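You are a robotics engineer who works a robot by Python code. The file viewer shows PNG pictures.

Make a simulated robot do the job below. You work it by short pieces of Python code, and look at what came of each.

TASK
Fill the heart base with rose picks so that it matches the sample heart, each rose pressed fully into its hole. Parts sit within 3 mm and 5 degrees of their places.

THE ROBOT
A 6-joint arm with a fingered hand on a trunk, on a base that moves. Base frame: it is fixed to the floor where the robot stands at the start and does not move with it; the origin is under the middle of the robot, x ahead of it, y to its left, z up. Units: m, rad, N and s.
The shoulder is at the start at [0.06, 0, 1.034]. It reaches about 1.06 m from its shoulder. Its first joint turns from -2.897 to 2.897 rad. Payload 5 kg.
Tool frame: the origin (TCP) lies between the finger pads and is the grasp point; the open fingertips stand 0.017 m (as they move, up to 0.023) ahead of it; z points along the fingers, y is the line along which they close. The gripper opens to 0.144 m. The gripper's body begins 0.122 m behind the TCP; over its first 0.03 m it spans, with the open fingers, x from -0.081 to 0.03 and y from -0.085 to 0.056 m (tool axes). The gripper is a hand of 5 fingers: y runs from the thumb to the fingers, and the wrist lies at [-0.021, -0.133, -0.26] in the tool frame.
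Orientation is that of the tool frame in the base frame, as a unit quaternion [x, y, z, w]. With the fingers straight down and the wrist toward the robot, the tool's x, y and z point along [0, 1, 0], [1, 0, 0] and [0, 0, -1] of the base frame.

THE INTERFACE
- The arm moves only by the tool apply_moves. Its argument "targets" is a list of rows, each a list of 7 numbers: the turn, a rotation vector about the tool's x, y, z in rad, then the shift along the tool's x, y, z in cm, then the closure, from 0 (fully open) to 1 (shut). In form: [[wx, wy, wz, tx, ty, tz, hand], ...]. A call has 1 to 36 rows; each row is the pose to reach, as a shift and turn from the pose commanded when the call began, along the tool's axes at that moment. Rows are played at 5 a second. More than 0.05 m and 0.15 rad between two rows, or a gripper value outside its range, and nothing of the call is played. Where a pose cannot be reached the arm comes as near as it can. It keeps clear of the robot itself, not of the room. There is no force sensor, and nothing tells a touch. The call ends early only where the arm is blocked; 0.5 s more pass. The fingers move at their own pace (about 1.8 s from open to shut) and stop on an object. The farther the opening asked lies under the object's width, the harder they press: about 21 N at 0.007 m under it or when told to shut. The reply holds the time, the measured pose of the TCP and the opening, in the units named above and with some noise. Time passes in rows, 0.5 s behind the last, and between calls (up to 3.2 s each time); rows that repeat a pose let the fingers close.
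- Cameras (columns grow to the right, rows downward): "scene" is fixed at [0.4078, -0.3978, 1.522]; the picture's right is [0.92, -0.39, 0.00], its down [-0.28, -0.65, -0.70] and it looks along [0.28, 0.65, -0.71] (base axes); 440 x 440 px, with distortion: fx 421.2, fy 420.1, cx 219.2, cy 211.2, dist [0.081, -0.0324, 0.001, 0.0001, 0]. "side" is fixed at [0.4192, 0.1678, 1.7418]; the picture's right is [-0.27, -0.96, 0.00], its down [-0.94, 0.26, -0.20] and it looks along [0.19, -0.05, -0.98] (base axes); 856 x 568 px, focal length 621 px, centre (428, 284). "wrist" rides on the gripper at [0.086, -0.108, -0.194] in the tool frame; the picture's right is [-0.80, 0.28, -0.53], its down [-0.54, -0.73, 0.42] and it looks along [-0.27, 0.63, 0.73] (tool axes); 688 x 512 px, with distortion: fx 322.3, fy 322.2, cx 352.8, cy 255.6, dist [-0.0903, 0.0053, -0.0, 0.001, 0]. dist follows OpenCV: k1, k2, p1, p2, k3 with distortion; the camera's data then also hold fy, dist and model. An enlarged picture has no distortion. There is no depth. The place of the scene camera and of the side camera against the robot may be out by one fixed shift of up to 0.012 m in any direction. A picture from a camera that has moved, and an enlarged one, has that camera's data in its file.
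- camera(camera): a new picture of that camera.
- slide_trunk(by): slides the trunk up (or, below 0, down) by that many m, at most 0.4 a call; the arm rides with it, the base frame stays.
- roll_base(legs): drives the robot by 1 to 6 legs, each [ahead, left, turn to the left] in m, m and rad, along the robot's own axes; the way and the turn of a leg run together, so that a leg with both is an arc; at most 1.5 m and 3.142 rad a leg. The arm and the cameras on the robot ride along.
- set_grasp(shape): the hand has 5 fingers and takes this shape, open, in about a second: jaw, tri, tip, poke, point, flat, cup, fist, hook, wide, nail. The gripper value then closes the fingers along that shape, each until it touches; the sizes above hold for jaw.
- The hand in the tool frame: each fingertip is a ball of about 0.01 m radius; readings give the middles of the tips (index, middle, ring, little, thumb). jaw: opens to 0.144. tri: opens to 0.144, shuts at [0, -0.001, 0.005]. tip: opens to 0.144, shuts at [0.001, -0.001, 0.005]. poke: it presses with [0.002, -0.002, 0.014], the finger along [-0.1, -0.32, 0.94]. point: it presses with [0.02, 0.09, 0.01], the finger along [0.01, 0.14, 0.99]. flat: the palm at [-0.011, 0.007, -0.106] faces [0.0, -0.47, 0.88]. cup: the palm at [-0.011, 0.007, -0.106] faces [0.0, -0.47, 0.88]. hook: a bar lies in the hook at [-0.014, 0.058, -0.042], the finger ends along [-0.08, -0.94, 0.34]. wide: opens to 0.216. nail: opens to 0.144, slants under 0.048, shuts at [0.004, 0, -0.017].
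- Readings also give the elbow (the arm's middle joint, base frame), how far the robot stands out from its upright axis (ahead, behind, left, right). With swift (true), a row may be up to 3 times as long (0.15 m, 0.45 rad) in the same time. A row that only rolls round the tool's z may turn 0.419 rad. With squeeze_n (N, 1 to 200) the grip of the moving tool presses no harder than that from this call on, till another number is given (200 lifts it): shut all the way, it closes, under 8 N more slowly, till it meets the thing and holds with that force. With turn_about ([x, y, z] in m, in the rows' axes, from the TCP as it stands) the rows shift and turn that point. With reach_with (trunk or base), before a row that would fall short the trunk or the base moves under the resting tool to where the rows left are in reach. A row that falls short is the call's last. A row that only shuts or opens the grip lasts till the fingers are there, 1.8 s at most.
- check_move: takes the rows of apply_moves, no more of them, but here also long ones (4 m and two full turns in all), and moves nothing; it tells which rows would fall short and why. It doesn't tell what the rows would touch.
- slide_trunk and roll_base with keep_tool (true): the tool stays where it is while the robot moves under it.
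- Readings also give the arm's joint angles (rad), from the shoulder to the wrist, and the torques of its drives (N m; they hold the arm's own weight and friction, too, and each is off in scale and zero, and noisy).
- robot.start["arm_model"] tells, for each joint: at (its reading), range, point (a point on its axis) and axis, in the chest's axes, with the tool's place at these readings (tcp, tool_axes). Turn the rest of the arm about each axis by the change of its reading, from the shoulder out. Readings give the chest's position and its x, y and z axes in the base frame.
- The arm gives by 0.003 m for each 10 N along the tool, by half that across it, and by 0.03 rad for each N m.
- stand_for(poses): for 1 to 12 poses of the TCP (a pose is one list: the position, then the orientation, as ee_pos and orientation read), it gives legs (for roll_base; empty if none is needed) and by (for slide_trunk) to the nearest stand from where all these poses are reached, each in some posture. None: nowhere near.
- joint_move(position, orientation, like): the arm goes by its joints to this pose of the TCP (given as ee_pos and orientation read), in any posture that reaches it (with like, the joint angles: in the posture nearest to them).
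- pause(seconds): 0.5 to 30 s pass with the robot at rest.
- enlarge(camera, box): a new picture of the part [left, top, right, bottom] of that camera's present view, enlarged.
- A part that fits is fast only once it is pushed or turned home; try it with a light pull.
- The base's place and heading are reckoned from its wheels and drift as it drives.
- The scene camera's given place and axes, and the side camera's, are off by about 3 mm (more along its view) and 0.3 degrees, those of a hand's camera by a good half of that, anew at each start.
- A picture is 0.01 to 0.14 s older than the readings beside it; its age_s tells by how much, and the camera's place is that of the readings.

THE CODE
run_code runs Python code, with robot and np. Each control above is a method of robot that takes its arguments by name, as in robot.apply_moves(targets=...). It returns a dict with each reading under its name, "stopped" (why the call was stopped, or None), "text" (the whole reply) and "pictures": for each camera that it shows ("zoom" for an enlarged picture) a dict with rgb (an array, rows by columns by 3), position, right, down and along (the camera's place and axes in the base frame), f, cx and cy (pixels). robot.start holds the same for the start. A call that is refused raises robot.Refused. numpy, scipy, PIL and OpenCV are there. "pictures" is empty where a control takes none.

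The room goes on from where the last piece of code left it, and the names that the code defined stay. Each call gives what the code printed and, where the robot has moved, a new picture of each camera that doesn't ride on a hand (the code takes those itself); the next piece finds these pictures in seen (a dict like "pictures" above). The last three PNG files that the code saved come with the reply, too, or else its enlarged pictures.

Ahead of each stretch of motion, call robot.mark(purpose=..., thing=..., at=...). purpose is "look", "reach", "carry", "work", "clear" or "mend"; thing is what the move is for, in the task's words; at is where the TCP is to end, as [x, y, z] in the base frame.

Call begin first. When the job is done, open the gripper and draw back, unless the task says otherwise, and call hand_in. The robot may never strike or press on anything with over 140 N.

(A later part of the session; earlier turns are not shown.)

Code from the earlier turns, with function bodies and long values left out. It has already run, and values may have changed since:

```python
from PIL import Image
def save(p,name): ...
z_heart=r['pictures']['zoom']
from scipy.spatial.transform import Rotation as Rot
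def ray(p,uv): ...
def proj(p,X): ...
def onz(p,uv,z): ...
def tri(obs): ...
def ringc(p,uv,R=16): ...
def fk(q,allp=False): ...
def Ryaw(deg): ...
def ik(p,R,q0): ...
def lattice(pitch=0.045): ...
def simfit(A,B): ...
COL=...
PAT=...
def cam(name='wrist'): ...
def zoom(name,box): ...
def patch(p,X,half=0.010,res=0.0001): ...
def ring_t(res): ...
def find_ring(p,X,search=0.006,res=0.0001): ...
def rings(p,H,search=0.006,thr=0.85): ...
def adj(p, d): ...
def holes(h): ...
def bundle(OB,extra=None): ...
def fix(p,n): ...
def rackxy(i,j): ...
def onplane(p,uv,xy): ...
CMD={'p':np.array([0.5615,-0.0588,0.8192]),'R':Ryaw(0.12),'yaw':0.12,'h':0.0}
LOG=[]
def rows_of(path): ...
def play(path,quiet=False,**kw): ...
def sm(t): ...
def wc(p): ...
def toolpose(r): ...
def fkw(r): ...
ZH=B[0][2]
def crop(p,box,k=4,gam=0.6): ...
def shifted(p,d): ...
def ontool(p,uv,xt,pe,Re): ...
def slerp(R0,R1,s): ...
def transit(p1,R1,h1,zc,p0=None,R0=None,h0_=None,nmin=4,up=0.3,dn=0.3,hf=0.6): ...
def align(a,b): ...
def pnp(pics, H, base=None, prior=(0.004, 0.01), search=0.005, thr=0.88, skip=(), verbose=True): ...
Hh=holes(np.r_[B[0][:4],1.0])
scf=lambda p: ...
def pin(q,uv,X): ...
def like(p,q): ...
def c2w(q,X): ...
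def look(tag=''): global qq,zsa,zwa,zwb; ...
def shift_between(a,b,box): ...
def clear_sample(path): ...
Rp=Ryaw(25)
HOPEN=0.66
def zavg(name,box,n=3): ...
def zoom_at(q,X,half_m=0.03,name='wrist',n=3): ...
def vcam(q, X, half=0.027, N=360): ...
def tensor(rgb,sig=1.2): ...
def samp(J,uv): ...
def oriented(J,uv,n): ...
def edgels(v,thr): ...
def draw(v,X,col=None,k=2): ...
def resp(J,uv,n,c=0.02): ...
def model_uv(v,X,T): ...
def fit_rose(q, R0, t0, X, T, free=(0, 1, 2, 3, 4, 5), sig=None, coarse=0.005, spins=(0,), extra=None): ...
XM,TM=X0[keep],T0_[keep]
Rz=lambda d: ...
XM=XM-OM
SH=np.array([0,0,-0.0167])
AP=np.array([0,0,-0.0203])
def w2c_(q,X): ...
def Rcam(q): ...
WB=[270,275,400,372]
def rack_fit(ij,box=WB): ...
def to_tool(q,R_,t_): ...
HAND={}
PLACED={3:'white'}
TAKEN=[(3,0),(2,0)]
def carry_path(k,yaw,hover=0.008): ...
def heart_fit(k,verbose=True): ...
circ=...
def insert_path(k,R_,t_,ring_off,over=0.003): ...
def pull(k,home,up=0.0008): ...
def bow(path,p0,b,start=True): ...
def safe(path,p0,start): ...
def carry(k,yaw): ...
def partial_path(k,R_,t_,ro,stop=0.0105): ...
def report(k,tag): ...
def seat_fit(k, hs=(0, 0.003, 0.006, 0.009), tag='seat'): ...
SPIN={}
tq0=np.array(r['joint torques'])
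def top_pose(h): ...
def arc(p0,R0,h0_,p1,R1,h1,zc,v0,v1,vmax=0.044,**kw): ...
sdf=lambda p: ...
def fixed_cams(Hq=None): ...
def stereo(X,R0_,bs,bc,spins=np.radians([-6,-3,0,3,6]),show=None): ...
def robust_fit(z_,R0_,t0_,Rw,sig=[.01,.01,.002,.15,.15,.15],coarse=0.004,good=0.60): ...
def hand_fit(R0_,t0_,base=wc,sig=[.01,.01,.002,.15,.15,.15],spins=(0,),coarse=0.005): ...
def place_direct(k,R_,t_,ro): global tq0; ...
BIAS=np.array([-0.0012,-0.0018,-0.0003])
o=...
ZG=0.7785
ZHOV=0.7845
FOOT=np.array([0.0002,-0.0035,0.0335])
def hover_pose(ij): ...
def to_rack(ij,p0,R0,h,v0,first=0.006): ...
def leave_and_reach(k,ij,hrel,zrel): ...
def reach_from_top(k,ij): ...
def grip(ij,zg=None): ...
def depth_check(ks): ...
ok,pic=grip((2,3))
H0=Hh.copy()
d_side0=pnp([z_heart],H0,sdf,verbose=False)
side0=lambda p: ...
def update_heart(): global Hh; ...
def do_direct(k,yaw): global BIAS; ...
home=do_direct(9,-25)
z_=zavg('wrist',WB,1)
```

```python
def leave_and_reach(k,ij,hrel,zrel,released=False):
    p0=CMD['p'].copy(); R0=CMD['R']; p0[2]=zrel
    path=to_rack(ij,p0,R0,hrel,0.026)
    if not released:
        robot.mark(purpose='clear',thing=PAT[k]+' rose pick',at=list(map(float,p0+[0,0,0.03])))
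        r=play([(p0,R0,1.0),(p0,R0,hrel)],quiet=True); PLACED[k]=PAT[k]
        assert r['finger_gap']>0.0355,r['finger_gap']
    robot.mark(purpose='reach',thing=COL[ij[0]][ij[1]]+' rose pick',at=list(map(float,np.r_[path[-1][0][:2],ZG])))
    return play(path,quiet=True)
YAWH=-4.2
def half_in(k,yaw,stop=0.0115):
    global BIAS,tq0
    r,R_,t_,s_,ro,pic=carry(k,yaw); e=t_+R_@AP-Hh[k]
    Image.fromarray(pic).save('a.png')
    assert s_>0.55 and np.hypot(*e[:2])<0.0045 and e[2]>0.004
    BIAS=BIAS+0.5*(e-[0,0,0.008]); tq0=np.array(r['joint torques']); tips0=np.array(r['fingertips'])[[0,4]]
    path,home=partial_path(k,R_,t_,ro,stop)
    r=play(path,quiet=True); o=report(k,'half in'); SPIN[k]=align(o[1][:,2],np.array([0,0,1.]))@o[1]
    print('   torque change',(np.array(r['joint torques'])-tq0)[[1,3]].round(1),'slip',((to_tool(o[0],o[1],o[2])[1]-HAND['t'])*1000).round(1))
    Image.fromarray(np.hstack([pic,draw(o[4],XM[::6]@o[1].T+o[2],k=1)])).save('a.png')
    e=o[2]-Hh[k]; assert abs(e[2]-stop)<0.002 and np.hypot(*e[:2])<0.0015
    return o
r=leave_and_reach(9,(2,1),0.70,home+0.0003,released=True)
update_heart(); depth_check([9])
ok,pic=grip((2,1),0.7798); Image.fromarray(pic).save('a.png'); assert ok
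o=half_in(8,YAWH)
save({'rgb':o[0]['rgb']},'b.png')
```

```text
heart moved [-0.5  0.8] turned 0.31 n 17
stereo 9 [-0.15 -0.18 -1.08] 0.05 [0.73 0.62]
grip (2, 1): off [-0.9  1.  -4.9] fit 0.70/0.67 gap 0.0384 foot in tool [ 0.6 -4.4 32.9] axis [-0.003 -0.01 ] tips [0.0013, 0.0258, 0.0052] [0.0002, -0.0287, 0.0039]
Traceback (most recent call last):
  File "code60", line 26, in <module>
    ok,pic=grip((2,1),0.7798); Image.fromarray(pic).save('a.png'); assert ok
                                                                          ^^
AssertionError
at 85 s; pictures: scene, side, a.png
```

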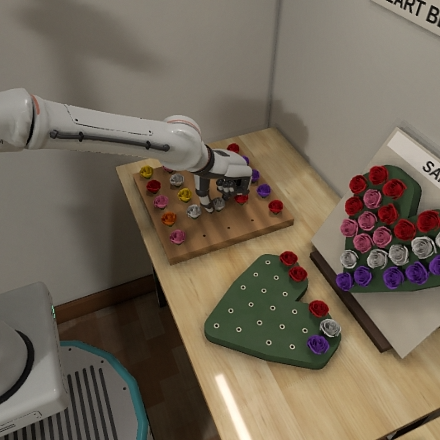

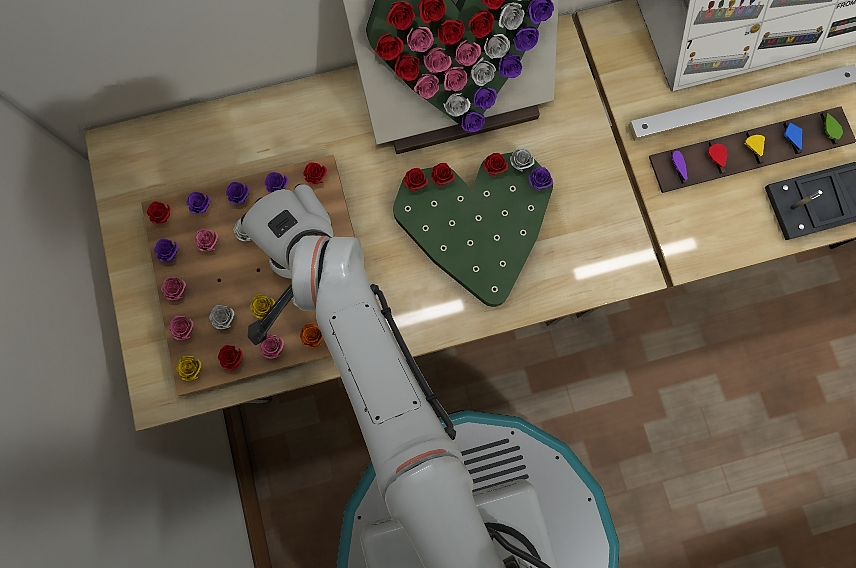

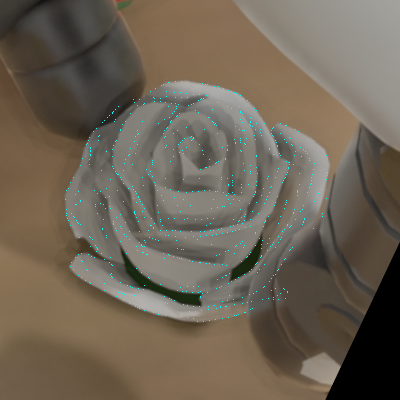

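```python
print([(c['h'],rr['time_s'],rr['finger_gap']) for c,rr in LOG[-3:]])
def carry(k,yaw):
    p0=CMD['p'].copy()
    Rt=Ryaw(yaw)@align(-HAND['R'][:,2],np.array([0,0,1.]))
    pt=Hh[k]+[0,0,0.008]-BIAS-Rt@(HAND['t']+HAND['R']@AP)
    path=safe(arc(p0,CMD['R'],1.0,pt,Rt,1.0,p0[2]+0.067,0.026,0.008,rad=0.045,vmax=0.044),p0,False)
    if LOG[-1][1]['finger_gap']>0.0355: path=[(p0,CMD['R'],1.0)]*2+path
    robot.mark(purpose='carry',thing=PAT[k]+' rose pick',at=list(map(float,pt-[0,0,0.028])))
    r=play(path,quiet=True)
    z_,R_,t_,s_,v_,pics,base=heart_fit(k,False)
    old=HAND['t'].copy(); HAND['R'],HAND['t']=to_tool(z_,R_,t_)
    _,sc,Y=find_ring(z_,Hh[k],0.0015); ro=(Y-Hh[k]) if sc>0.85 else np.zeros(3)
    print(f'hover {k}: fit {s_:.2f} apex',((t_+R_@AP-Hh[k])*1000).round(1),'axis',R_[:2,2].round(3),'moved in hand',((HAND['t']-old)*1000).round(1),f'ring {sc:.2f}',(ro[:2]*1000).round(2),'gap',r['finger_gap'])
    pic=draw(v_,np.vstack([XM[::6]@R_.T+t_,(circ*0.0025+SH)@R_.T+t_,circ*0.0051+Hh[k]]),k=1)
    return r,R_,t_,s_,ro,pic
o=half_in(8,YAWH)
save({'rgb':o[0]['rgb']},'b.png')
```

```text
[(0.7, 79.2, 0.035), (0.66, 83.4, 0.0506), (1.0, 85.5, 0.0384)]
hover 8: fit 0.65 apex [-1.2  2.1  6.9] axis [0.026 0.001] moved in hand [ 0.2 -0.7  0. ] ring 0.75 [0. 0.] gap 0.036
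half in 8: fit 0.65 origin [ 0.2  0.2 13.4] axis [-0.001  0.002] in tool [ 0.8 -5.2 33. ] tq [-37.55 -15.84] fk [-0.  -1.5  0.8] gap 0.0359
   torque change [1.5 0.8] slip [-0.  -0.1  0.1]
at 91 s; pictures: scene, side, a.png, b.png
```

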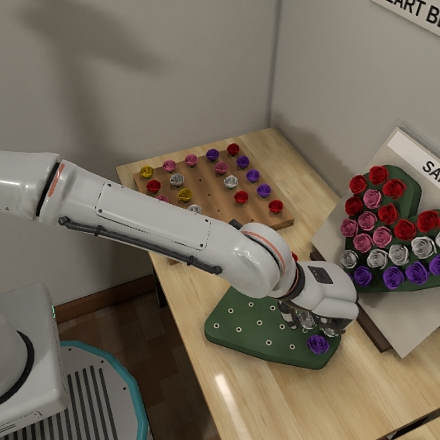

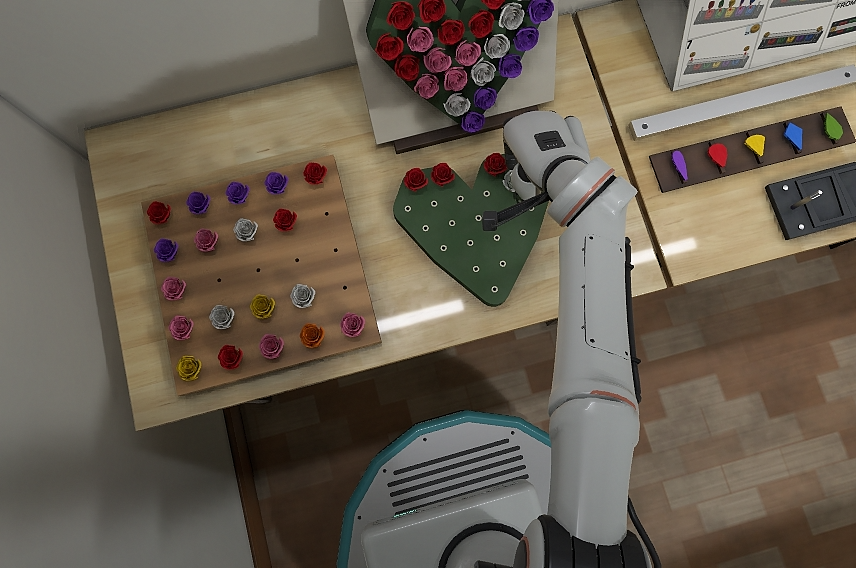

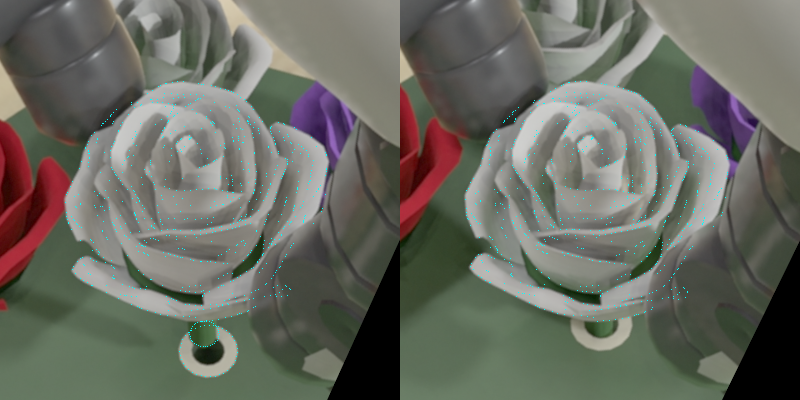

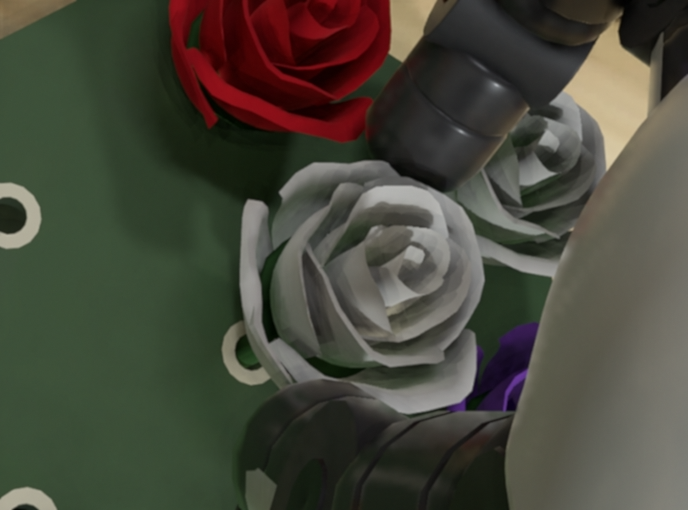

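```python
def neighbours(o,ks):
    for k in ks:
        z_=like(zavg('wrist',[270,235,400,332],2),o[0])
        R_,t_,s_,v_=fit_rose(z_,SPIN.get(k,Rz(-45)),Hh[k]-[0,0,0.0008],XM,TM,free=(0,1,5),coarse=0.002,spins=np.radians([-3,0,3])); print('   nb',k,((t_-Hh[k])*1000).round(2),s_.mean().round(2))
neighbours(o,[2]); q0=o[0]
r=play([(CMD['p']-[0,0,0.002],CMD['R'],1.0)]); o=report(8,'lower'); neighbours(o,[2])
print('camera moved',(o[0]['position']-q0['position'])*1000, np.array(r['joint torques'])-tq0)
save({'rgb':o[0]['rgb']},'b.png')
```

```text
nb 2 [-0.11  0.04 -0.8 ] 0.7
t=91.2 cmd=[ 0.7356 -0.0694  0.7891] err=[-0.  -0.4  1.4] rot=[-3.2 -0.3 -7.3] gap=0.036 idx=[0.0006, 0.0246, 0.0061] th=[-0.0001, -0.03, 0.0046] stop=None
lower 8: fit 0.65 origin [ 0.   0.6 12.3] axis [-0.004  0.009] in tool [ 0.6 -5.2 33.1] tq [-36.93 -15.63] fk [-0.3 -0.3  2.2] gap 0.036
   nb 2 [-0.1   0.05 -0.8 ] 0.7
camera moved [-0.4223  0.7092 -1.2762] [ 0.42  2.14  0.34  0.96 -0.1  -0.07 -0.07]
at 91 s; pictures: scene, side, b.png
```

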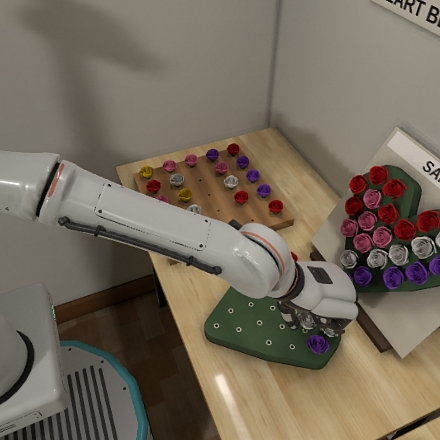

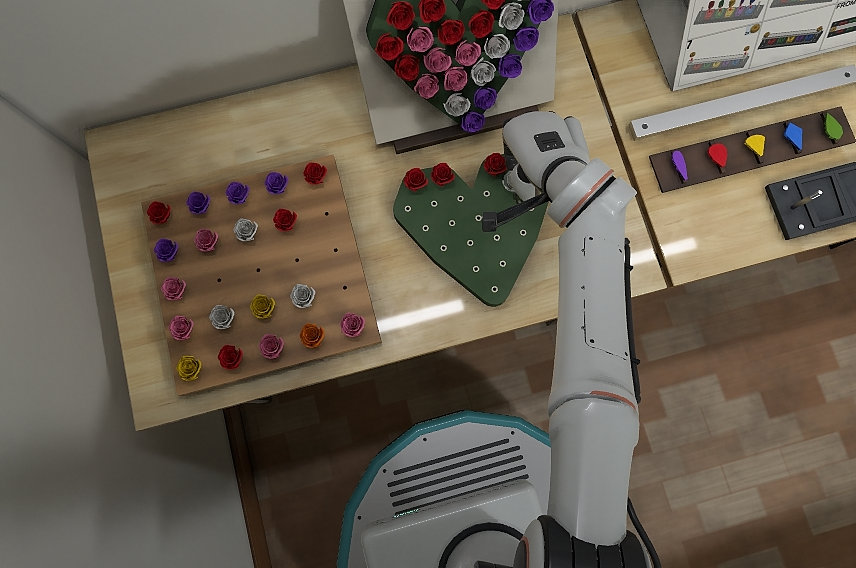

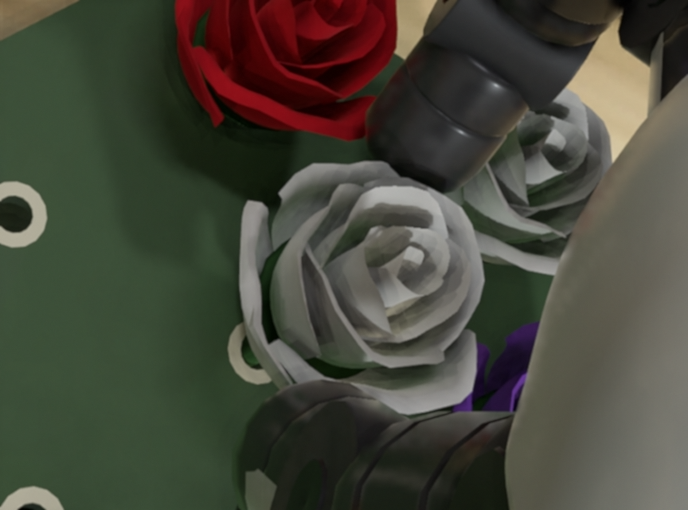

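```python
p=CMD['p']+[0,0,0.002]
r=play([(p,CMD['R'],0.745),(p,CMD['R'],0.745),(p,CMD['R'],0.745)]); b=seat_fit(8,hs=(0,0.004,0.008,0.012),tag='let go'); neighbours(b,[2]); print(np.array(r['joint torques'])-tq0)
save({'rgb':b[0]['rgb']},'b.png')
```

```text
t=91.9 cmd=[ 0.7356 -0.0694  0.7911] err=[-0.  -0.9 -0.6] rot=[-3.2  2.5 -4.5] gap=0.0378 idx=[0.0015, 0.0261, 0.005] th=[-0.0002, -0.0326, 0.0035] stop=None
let go 8: fit 0.65 origin [-0.7  0.4 12.3] axis [-0.02   0.002] in tool [ 0.8 -5.9 33.1] tq [-37.24 -16.64] fk [ 0.1 -1.3  0.5] gap 0.0378
   nb 2 [-0.13  0.05 -0.8 ] 0.7
[ 1.3   1.83  0.11 -0.05 -0.41 -0.35 -0.09]
at 92 s; pictures: scene, side, b.png
```

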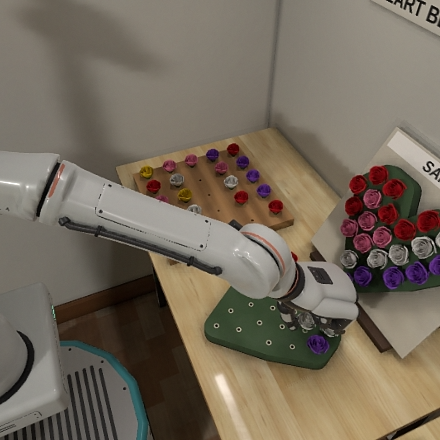

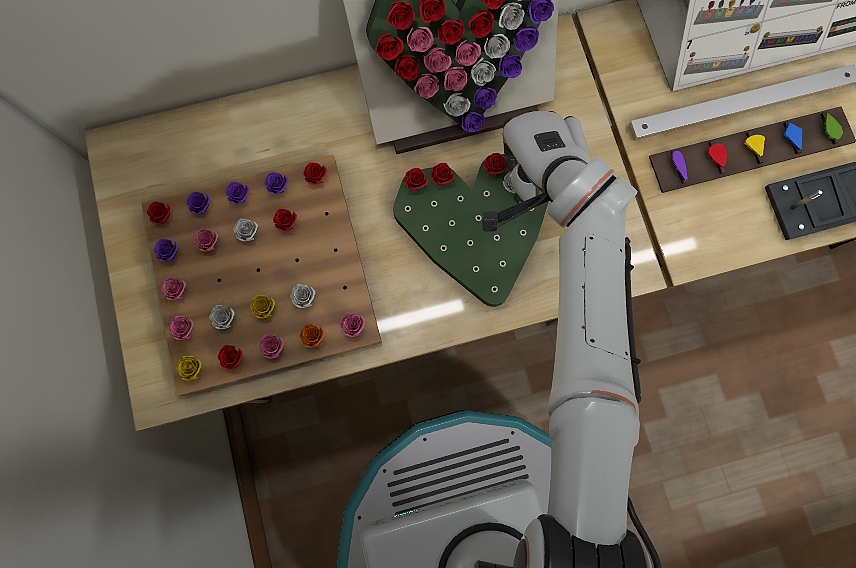

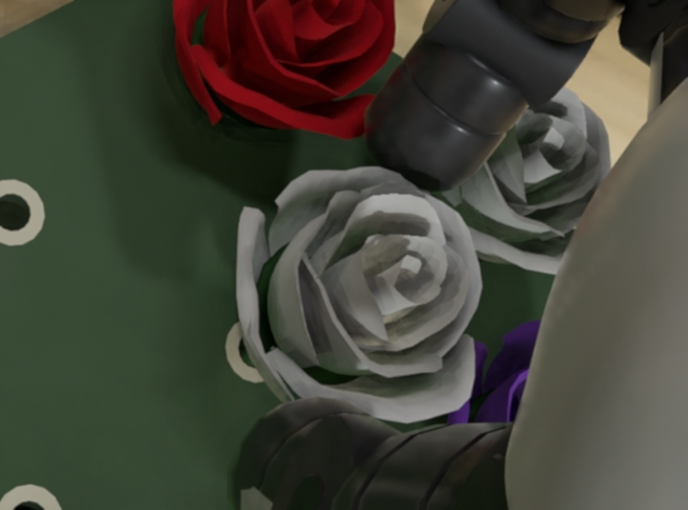

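```python
b=seat_fit(8,hs=(0,0.004,0.008,0.012),tag='let go')
save({'rgb':b[0]['rgb']},'b.png')
```

```text
let go 8: fit 0.65 origin [-0.7  0.4 12.3] axis [-0.02   0.002] in tool [ 0.8 -5.9 33.1] tq [-37.24 -16.64] fk [ 0.1 -1.3  0.5] gap 0.0378
at 92 s; pictures: b.png
```

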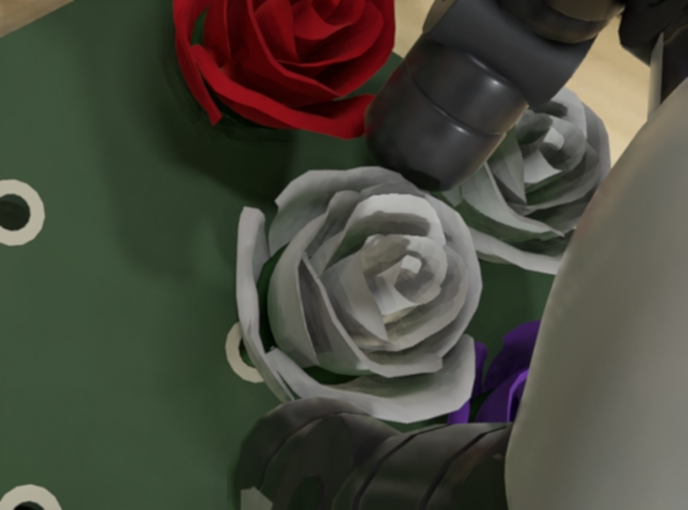

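```python
r=robot.pause(seconds=0.5); LOG.append((dict(CMD),{k:v for k,v in r.items() if k not in('pictures','text')})); print(r['time_s'],r['fingertips'][0],r['fingertips'][4])
b=seat_fit(8,hs=(0,0.004,0.008,0.012),tag='let go')
save({'rgb':b[0]['rgb']},'b.png')
```

```text
92.4 [0.0015, 0.0261, 0.005] [-0.0007, -0.0311, 0.0032]
let go 8: fit 0.65 origin [-0.9  0.7 12.6] axis [-0.002 -0.001] in tool [ 1.1 -6.  32.7] tq [-37.98 -17.02] fk [-0.4 -1.2  0.4] gap 0.0396
at 92 s; pictures: scene, side, b.png
```

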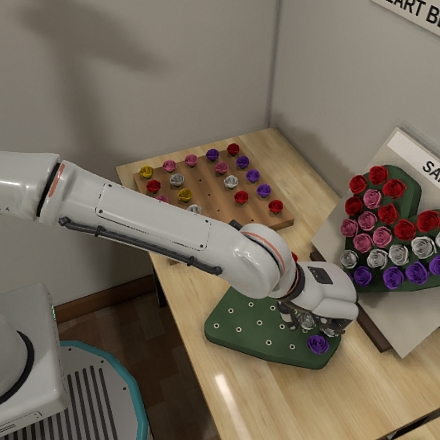

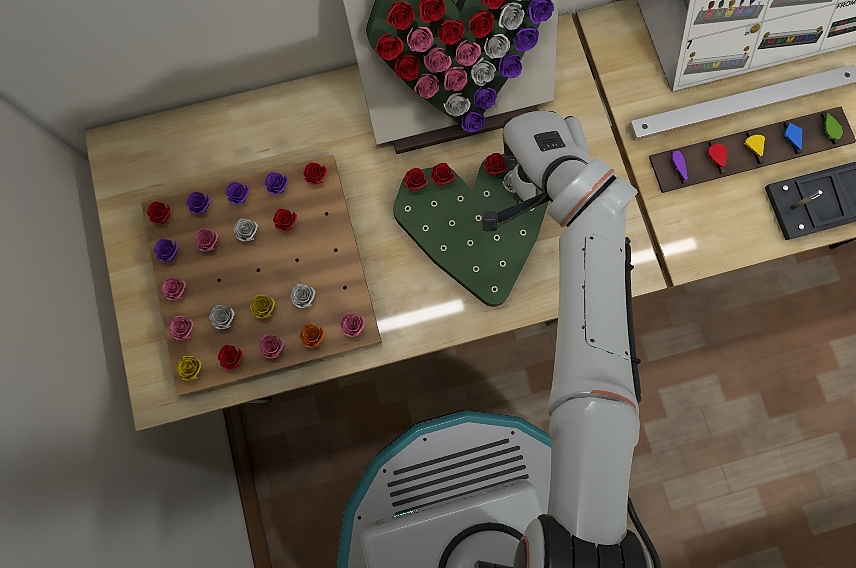

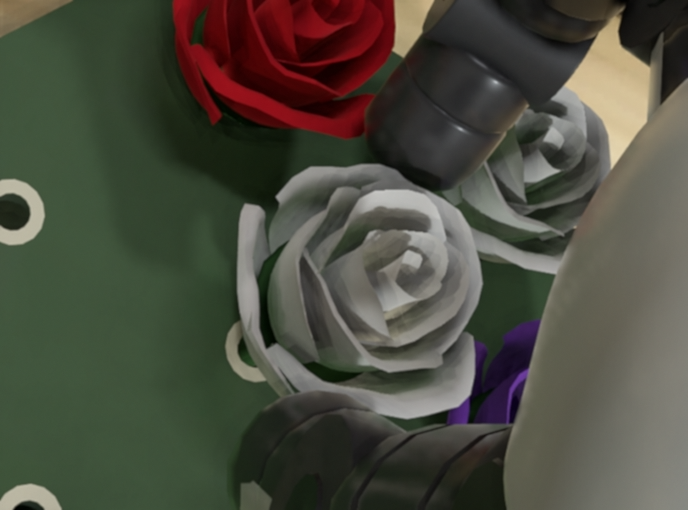

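```python
r=play([(CMD['p'],CMD['R'],0.685)]); b=seat_fit(8,hs=(0,0.004,0.008,0.012),tag='let go'); neighbours(b,[2]); print(np.array(r['joint torques'])-tq0)
save({'rgb':b[0]['rgb']},'b.png')
```

```text
t=93.7 cmd=[ 0.7356 -0.0694  0.7911] err=[-1.4 -2.  -0.1] rot=[-3.2  2.5 -4.5] gap=0.0414 idx=[0.0008, 0.0265, 0.0045] th=[0.0004, -0.0321, 0.0037] stop=None
let go 8: fit 0.62 origin [-0.7  0.3  1.9] axis [-0.002  0.003] in tool [ 1.  -5.7 43.8] tq [-37.68 -16.64] fk [-0.4 -1.1  0.5] gap 0.0414
   nb 2 [-0.14  0.05 -0.8 ] 0.7
[ 0.53  1.39  0.57 -0.05 -0.05 -0.55 -0.18]
at 94 s; pictures: scene, side, b.png
```

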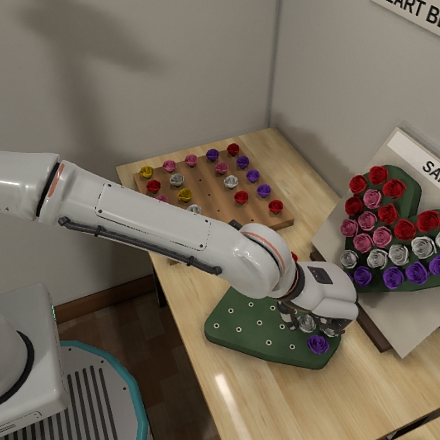

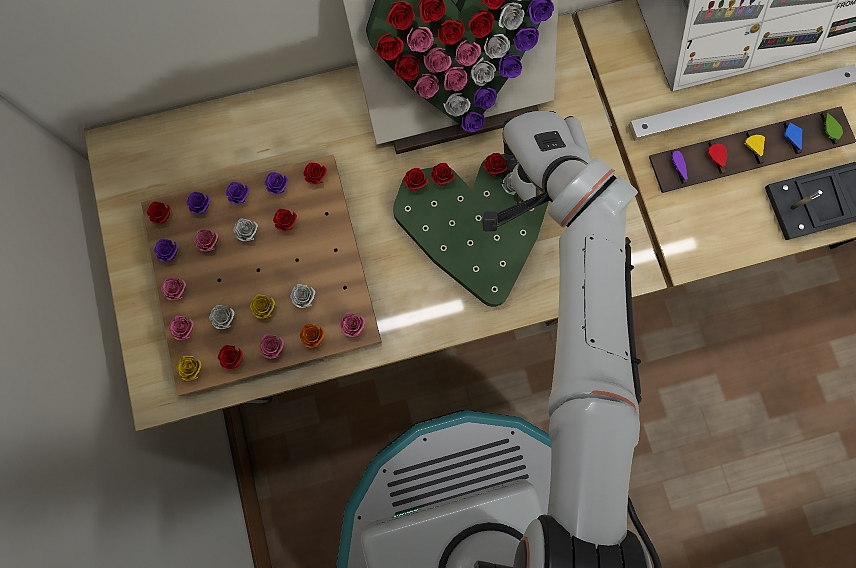

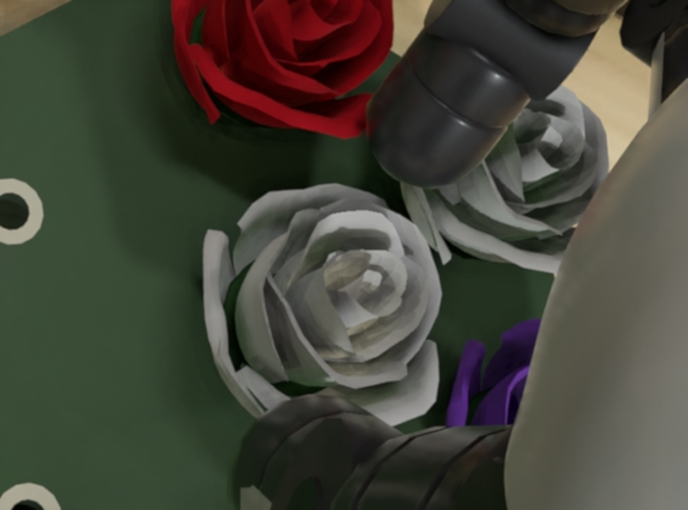

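```python
def top_press(k,b,hp=0.0533):
    tq1=np.array(LOG[-1][1]['joint torques']); R=CMD['R']; h0_=CMD['h']
    foot=CMD['p']+R@to_tool(b[0],b[1],b[2])[1]
    off=R@np.array([0,-0.004,0.021]); pose=lambda h: foot+[0,0,h-0.021]-off
    robot.mark(purpose='work',thing=PAT[k]+' rose pick',at=list(map(float,pose(hp))))
    up=np.r_[CMD['p'][:2],pose(0.056)[2]]
    path=[(up,R,h0_),(pose(0.062),R,h0_),(pose(0.062),R,1.0),(pose(0.058),R,1.0),(pose(hp),R,1.0),(pose(hp),R,1.0)]
    r=play(path,quiet=True); dt=(np.array(r['joint torques'])-tq1)[[1,3]]; fe=(fkw(r)[0]-CMD['p'])*1000
    print(f'top press {k}: torque change',dt.round(1),'fk',fe.round(1),'gap',r['finger_gap'],'t',r['time_s'])
    return dt,fe
dt,fe=top_press(8,b)
z_=zavg('wrist',WB,1); save(z_,'a.png')
if dt[0]>3:
    r=reach_from_top(8,(0,3)); update_heart(); depth_check([8,2,3])
    save(zoom('scene',[285,280,350,345]),'b.png')
```

```text
top press 8: torque change [1.3 1.1] fk [ 0.5 -1.   2.1] gap 0.0 t 97.0
at 97 s; pictures: scene, side, a.png
```

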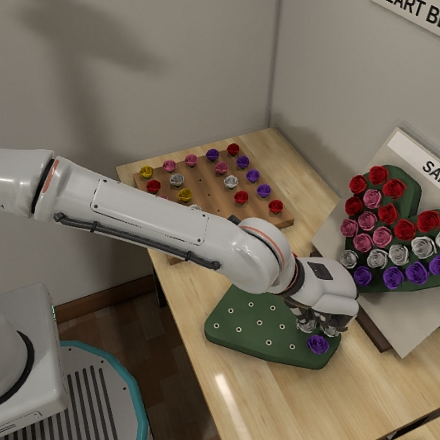

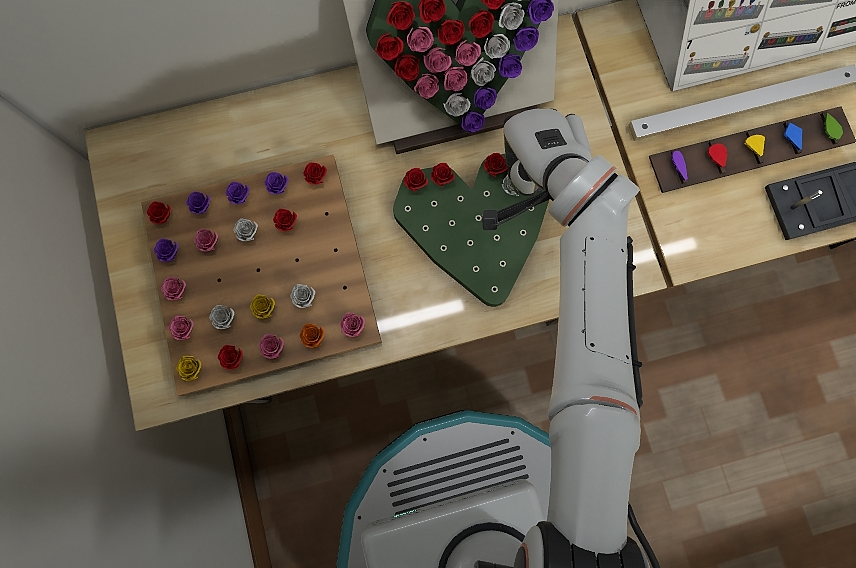

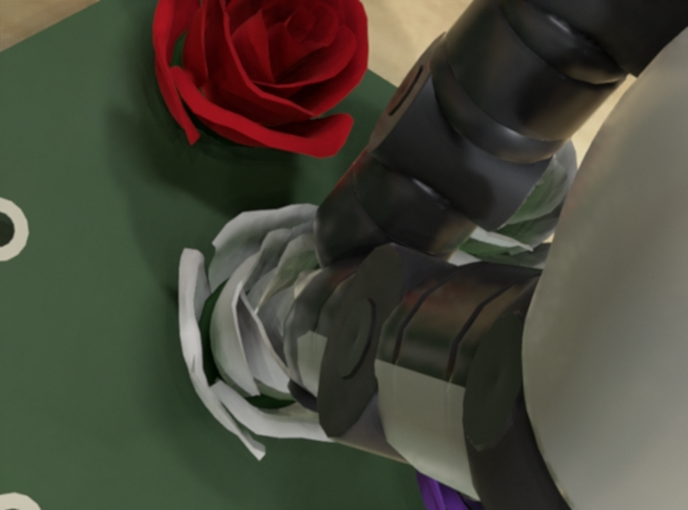

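```python
print(CMD['p'])
r=play([(np.r_[CMD['p'][:2],0.7985],CMD['R'],1.0)]); print((np.array(r['joint torques'])-tq0)[[1,3]],(fkw(r)[0]-CMD['p'])*1000)
r=reach_from_top(8,(0,3)); update_heart(); depth_check([8,2,3])
save(zoom('scene',[285,280,350,345]),'b.png')
```

```text
[ 0.7343 -0.0684  0.8006]
t=97.7 cmd=[ 0.7343 -0.0684  0.7985] err=[ 0.8 -0.8  1.7] rot=[-4.6  1.2 -7.3] gap=0.0 idx=[0.0017, 0.0061, 0.0066] th=[0.0, -0.0101, 0.0044] stop=None
[6.35 3.22] [ 0.8874 -0.8371  4.0841]
heart moved [-0.5  0.8] turned 0.31 n 16
stereo 8 [-0.07 -0.34 -1.07] 0.04 [0.72 0.67]
stereo 2 [-0.11 -0.24 -1.27] 0.12 [0.73 0.59]
stereo 3 [-0.08 -0.21 -1.24] 0.11 [0.72 0.61]
at 102 s; pictures: scene, side, b.png
```

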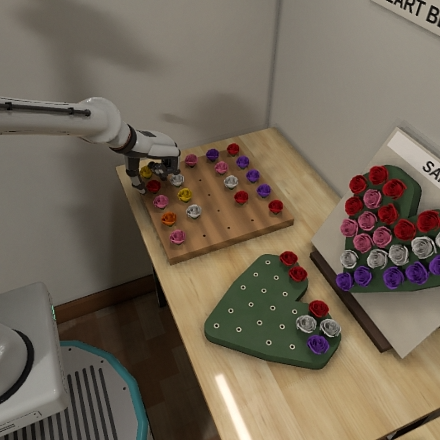

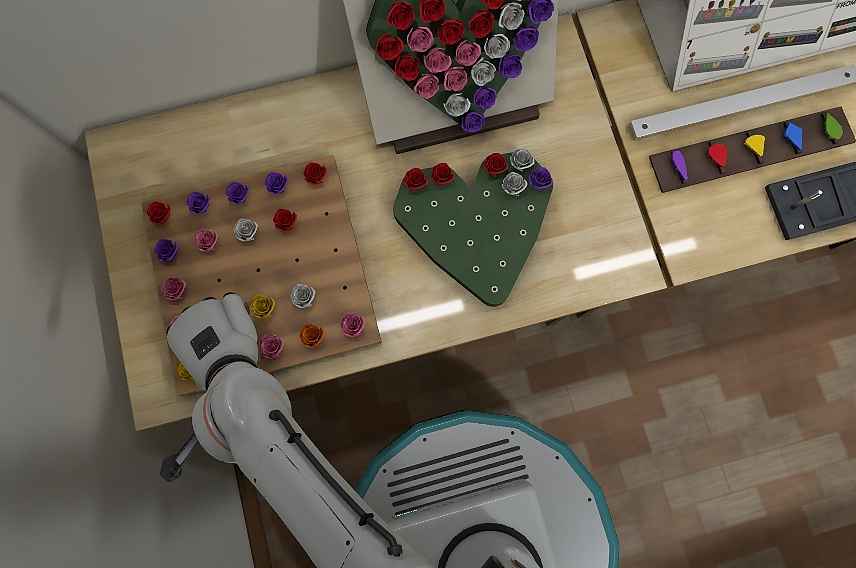

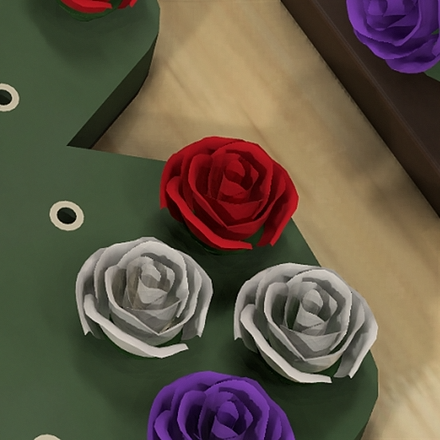

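```python
def pitched(yaw,pitch): return Ryaw(yaw)@Rot.from_euler('x',-pitch,degrees=True).as_matrix()
print(pitched(0,7)@np.array([0,0.027,0]))
def grip(ij,zg=None,foot=None):
    zg=ZG if zg is None else zg; foot=FOOT if foot is None else foot; R=CMD['R']
    z_,R_,t_,s_,v_=rack_fit(ij); assert s_>0.55,s_
    tq=to_tool(z_,R_,t_)[1]; dp=R@(tq-foot); assert np.hypot(*dp[:2])<0.005,dp
    xy=CMD['p'][:2]+0.85*dp[:2]
    r=play([(np.r_[xy,zg+0.002],R,HOPEN),(np.r_[xy,zg],R,HOPEN),(np.r_[xy,zg],R,1.0)],quiet=True)
    z2,R2,t2,s2,v2=hand_fit(np.eye(3),t_,coarse=0.004)
    HAND['R'],HAND['t']=to_tool(z2,R2,t2); TAKEN.append(ij)
    ft=np.array(r['fingertips']); w=np.linalg.norm(ft[0]-ft[4]); hi=[(HAND['R'].T@(ft[i]-HAND['t']))[2] for i in (0,4)]
    print(f'grip {ij}: off',(dp*1000).round(1),f'fit {s_:.2f}/{s2:.2f} width {w*1000:.1f} foot in tool',(HAND['t']*1000).round(1),'lean',(R.T@np.r_[R2[:2,2],0])[:2].round(3),'tip heights',(np.array(hi)*1000).round(1),'y',ft[[0,4],1])
    ok=s2>0.56 and np.hypot(*R2[:2,2])<0.11 and 0.0525<w<0.058 and hi[1]<0.035
    pic=draw(v2,XM[::6]@R2.T+t2,k=1); Image.fromarray(pic).save('a.png')
    assert ok
def carry(k,yaw):
    p0=CMD['p'].copy()
    Rt=Ryaw(yaw)@align(-HAND['R'][:,2],np.array([0,0,1.]))
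    pt=Hh[k]+[0,0,0.008]-BIAS-Rt@(HAND['t']+HAND['R']@AP)
    path=safe(arc(p0,CMD['R'],1.0,pt,Rt,1.0,0.846+max(0,p0[2]-0.7785),0.026,0.008,rad=0.045,vmax=0.044),p0,False)
    robot.mark(purpose='carry',thing=PAT[k]+' rose pick',at=list(map(float,pt-[0,0,0.028])))
    r=play(path,quiet=True)
    z_,R_,t_,s_,v_,pics,base=heart_fit(k,False)
    old=HAND['t'].copy(); HAND['R'],HAND['t']=to_tool(z_,R_,t_)
    _,sc,Y=find_ring(z_,Hh[k],0.0015); ro=(Y-Hh[k]) if sc>0.85 else np.zeros(3)
    print(f'hover {k}: fit {s_:.2f} apex',((t_+R_@AP-Hh[k])*1000).round(1),'axis',R_[:2,2].round(3),'moved in hand',((HAND['t']-old)*1000).round(1),f'ring {sc:.2f}',(ro[:2]*1000).round(2))
    pic=draw(v_,np.vstack([XM[::6]@R_.T+t_,(circ*0.0025+SH)@R_.T+t_,circ*0.0051+Hh[k]]),k=1)
    return r,R_,t_,s_,ro,pic
grip((0,3))
home=do_direct(7,18)
```

```text
[0.0268 0.     0.0033]
grip (0, 3): off [-0.2  0.5 -6.3] fit 0.73/0.67 width 54.9 foot in tool [ 0.4 -5.  32.5] lean [0.002 0.034] tip heights [27.5 27.9] y [ 0.0258 -0.029 ]
hover 7: fit 0.65 apex [1.7 2.6 8.2] axis [-0.005  0.009] moved in hand [-0.4  0.3  0.1] ring 0.98 [ 0.03 -0.06]
pressed 7: fit 0.66 origin [-0.3 -0.8 -0.2] axis [-0.003  0.006] in tool [-0.2 -4.8 31.9] tq [-34.46 -13.76] fk [-0.4 -1.   3.2] gap 0.0331
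pulled 7: fit 0.65 origin [-0.  -0.6 -0.5] axis [-0.003  0.007] in tool [-0.6 -4.3 32.9] tq [-42.57 -17.71] fk [-0.9 -0.8 -0.8] gap 0.0318
   torque change [-4.1 -2.2]
at 111 s; pictures: scene, side, a.png
```

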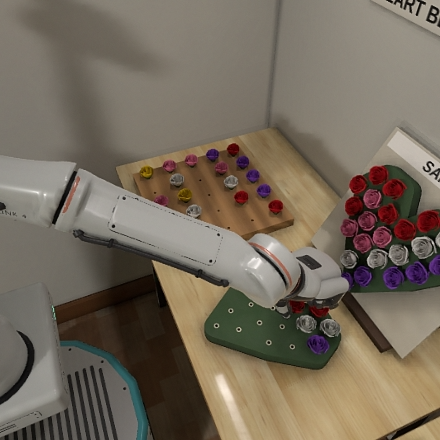

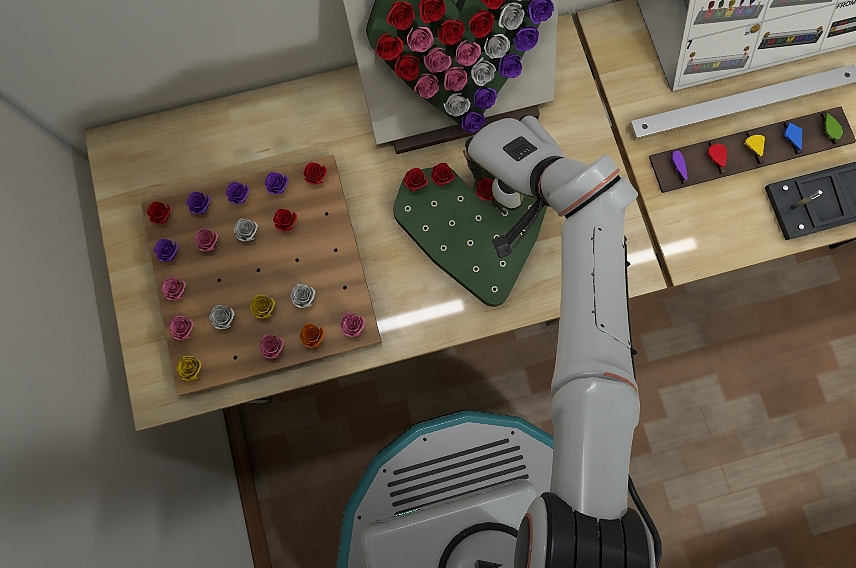

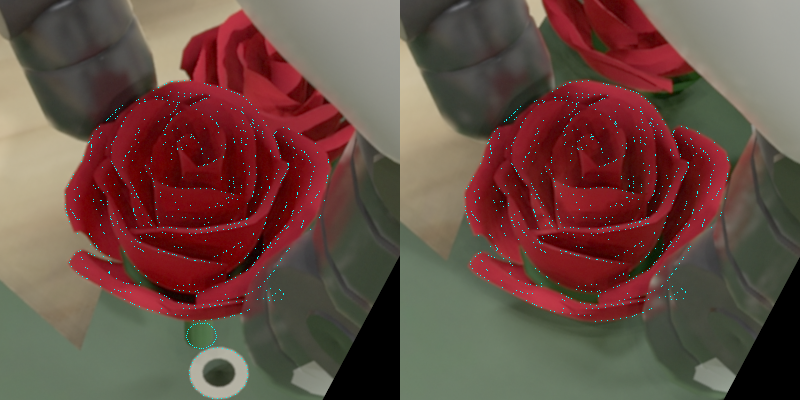

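```python
PINCH=np.array([0.0002,-0.0036,0.005])
def set_style(pitch,h):
    global Rp,FOOT,ZG,ZHOV
    Rp=pitched(25,pitch); FOOT=PINCH+Rp.T@np.array([0,0,-h]); ZG=0.7460-(Rp@FOOT)[2]; ZHOV=ZG+0.006
set_style(0,0.0275); print(FOOT,ZG)
r=leave_and_reach(7,(3,1),0.69,home+0.0003); update_heart(); depth_check([7])
grip((3,1))
home=do_direct(6,-25)
```

```text
[ 0.0002 -0.0036  0.0325] 0.7785
heart moved [-0.5  0.8] turned 0.31 n 15
stereo 7 [-0.31 -0.62  0.06] 0.08 [0.73 0.71]
grip (3, 1): off [-1.2 -0.2 -5. ] fit 0.71/0.67 width 56.0 foot in tool [ 0.6 -3.3 33.5] lean [-0.005 -0.008] tip heights [28.3 30.5] y [ 0.0271 -0.0289]
hover 6: fit 0.66 apex [-1.4 -2.5  7. ] axis [0.005 0.024] moved in hand [-1.2 -0.1  0.7] ring 0.98 [0.01 0.06]
pressed 6: fit 0.63 origin [ 0.2 -0.9 -0.3] axis [-0.001  0.005] in tool [-0.5 -3.9 33.8] tq [-33.08 -14.92] fk [ 0.2 -0.5  2.7] gap 0.0345
pulled 6: fit 0.63 origin [ 0.3 -0.6  2. ] axis [0.008 0.001] in tool [-0.3 -3.4 34.7] tq [-34.71 -15.88] fk [-0.1 -1.1  0.3] gap 0.0325
   torque change [0.9 0.6]
Traceback (most recent call last):
  File "code70", line 9, in <module>
    home=do_direct(6,-25)
  File "code57", line 21, in do_direct
    assert rise<0.0007,rise
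           ^^^^^^^^^^^
AssertionError: 0.002295915216668276
at 124 s; pictures: scene, side, a.png
```

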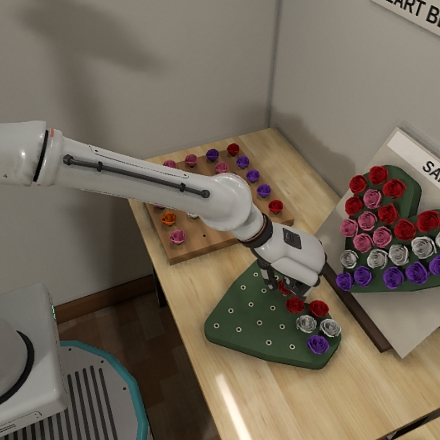

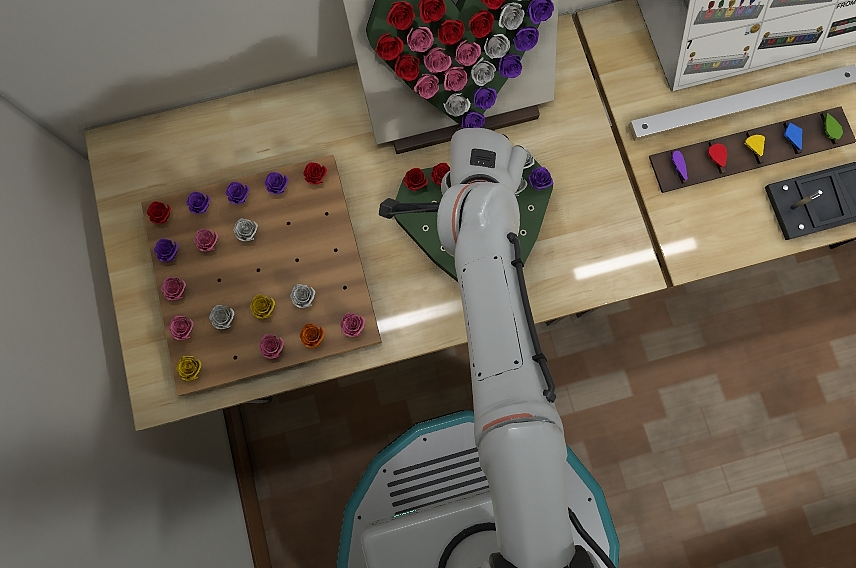

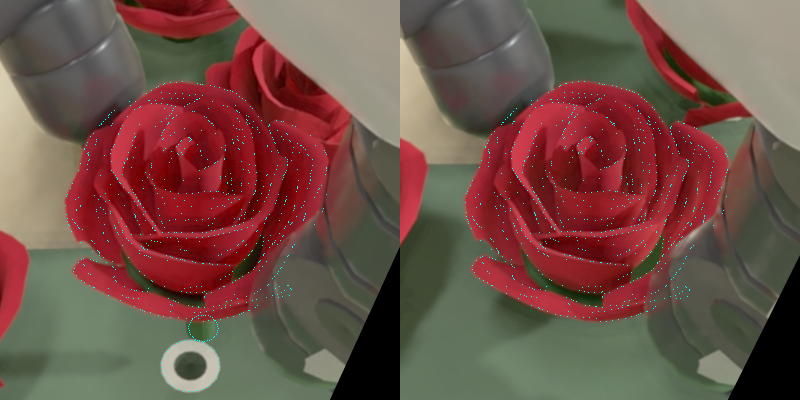

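```python
home=CMD['p'][2]-0.002; xy=CMD['p'][:2].copy(); R=CMD['R']
robot.mark(purpose='work',thing='red rose pick',at=list(map(float,np.r_[xy,home])))
r=play([(np.r_[xy,home+d],R,1.0) for d in [0.007,0.012,0.012,0.006,0.0,-0.004,-0.006]],quiet=True); o=report(6,'pressed'); print((np.array(r['joint torques'])-tq0)[[1,3]])
r=play([(np.r_[xy,home+d],R,1.0) for d in [0.0,0.0012]],quiet=True); o2=report(6,'pulled'); print((np.array(r['joint torques'])-tq0)[[1,3]])
Image.fromarray(draw(o2[4],XM[::6]@o2[1].T+o2[2],k=1)).save('a.png')
```

```text
pressed 6: fit 0.63 origin [-0.2 -0.4 -0.9] axis [0.004 0.011] in tool [-0.8 -3.4 33.8] tq [-28.64 -13.15] fk [-0.6 -0.2  3.6] gap 0.0325
[7.   3.34]
pulled 6: fit 0.63 origin [-0.2 -0.4 -1. ] axis [0.    0.009] in tool [-0.7 -3.2 35. ] tq [-37.74 -17.45] fk [-0.2 -0.4 -1.5] gap 0.032
[-2.1  -0.96]
at 126 s; pictures: scene, side, a.png
```

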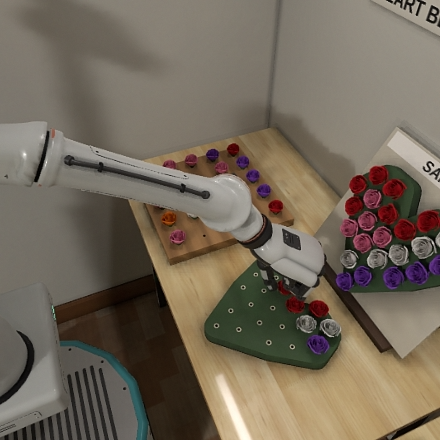

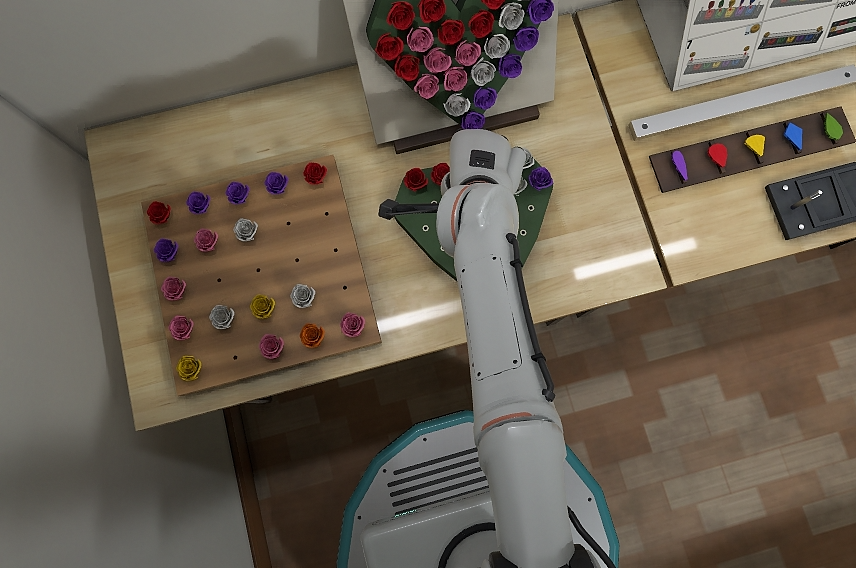

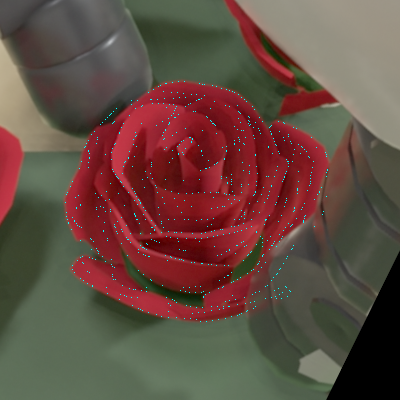

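```python
def place_direct(k,R_,t_,ro):
    global tq0
    path,home=insert_path(k,R_,t_,ro,over=0.0035); path.append((path[-1][0]-[0,0,0.0022],path[-1][1],1.0))
    SPIN[k]=align(R_[:,2],np.array([0,0,1.]))@R_
    tq0=np.array(LOG[-1][1]['joint torques'])
    robot.mark(purpose='work',thing=PAT[k]+' rose pick',at=list(map(float,path[-3][0])))
    r=play(path,quiet=True); o=report(k,'pressed'); e=o[2]-Hh[k]; d1=(np.array(r['joint torques'])-tq0)[[1,3]].round(1)
    assert e[2]<0.0015 and np.hypot(*e[:2])<0.0015,'not home'
    r=play([(np.r_[CMD['p'][:2],home],CMD['R'],1.0),(np.r_[CMD['p'][:2],home+0.0013],CMD['R'],1.0)],quiet=True); o2=report(k,'pulled')
    print('   torque change: press',d1,'pull',(np.array(r['joint torques'])-tq0)[[1,3]].round(1))
    return home,(o2[2]-o[2])[2],o2
set_style(7,0.0295); print(FOOT,ZG)
r=leave_and_reach(6,(3,3),0.69,home); update_heart()
bs,bc=fixed_cams(); sh=[]
for k in [6,7,8]:
    d_,e,s_,xy_=stereo(Hh[k],SPIN[k],bs,bc,spins=np.radians([-3,0,3]),show=sh); print(k,(d_*1000).round(2),round(e*1000,2),np.round(s_,2),(np.array(xy_)*1000).round(2).tolist())
Image.fromarray(np.vstack([np.hstack(sh[0::2]),np.hstack(sh[1::2])])).save('a.png')
```

```text
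[ 0.0002 -0.0072  0.0343] 0.7809014603944652
heart moved [-0.5  0.8] turned 0.3 n 14
6 [-0.03 -0.21 -1.31] 0.11 [0.72 0.56] [[-0.56, 0.01], [-0.47, -0.99]]
7 [-0.32 -0.61  0.09] 0.07 [0.74 0.71] [[-0.37, -0.62], [-0.19, -0.59]]
8 [-0.05 -0.33 -1.08] 0.04 [0.72 0.67] [[-0.43, -0.07], [-0.45, -0.84]]
at 132 s; pictures: scene, side, a.png
```

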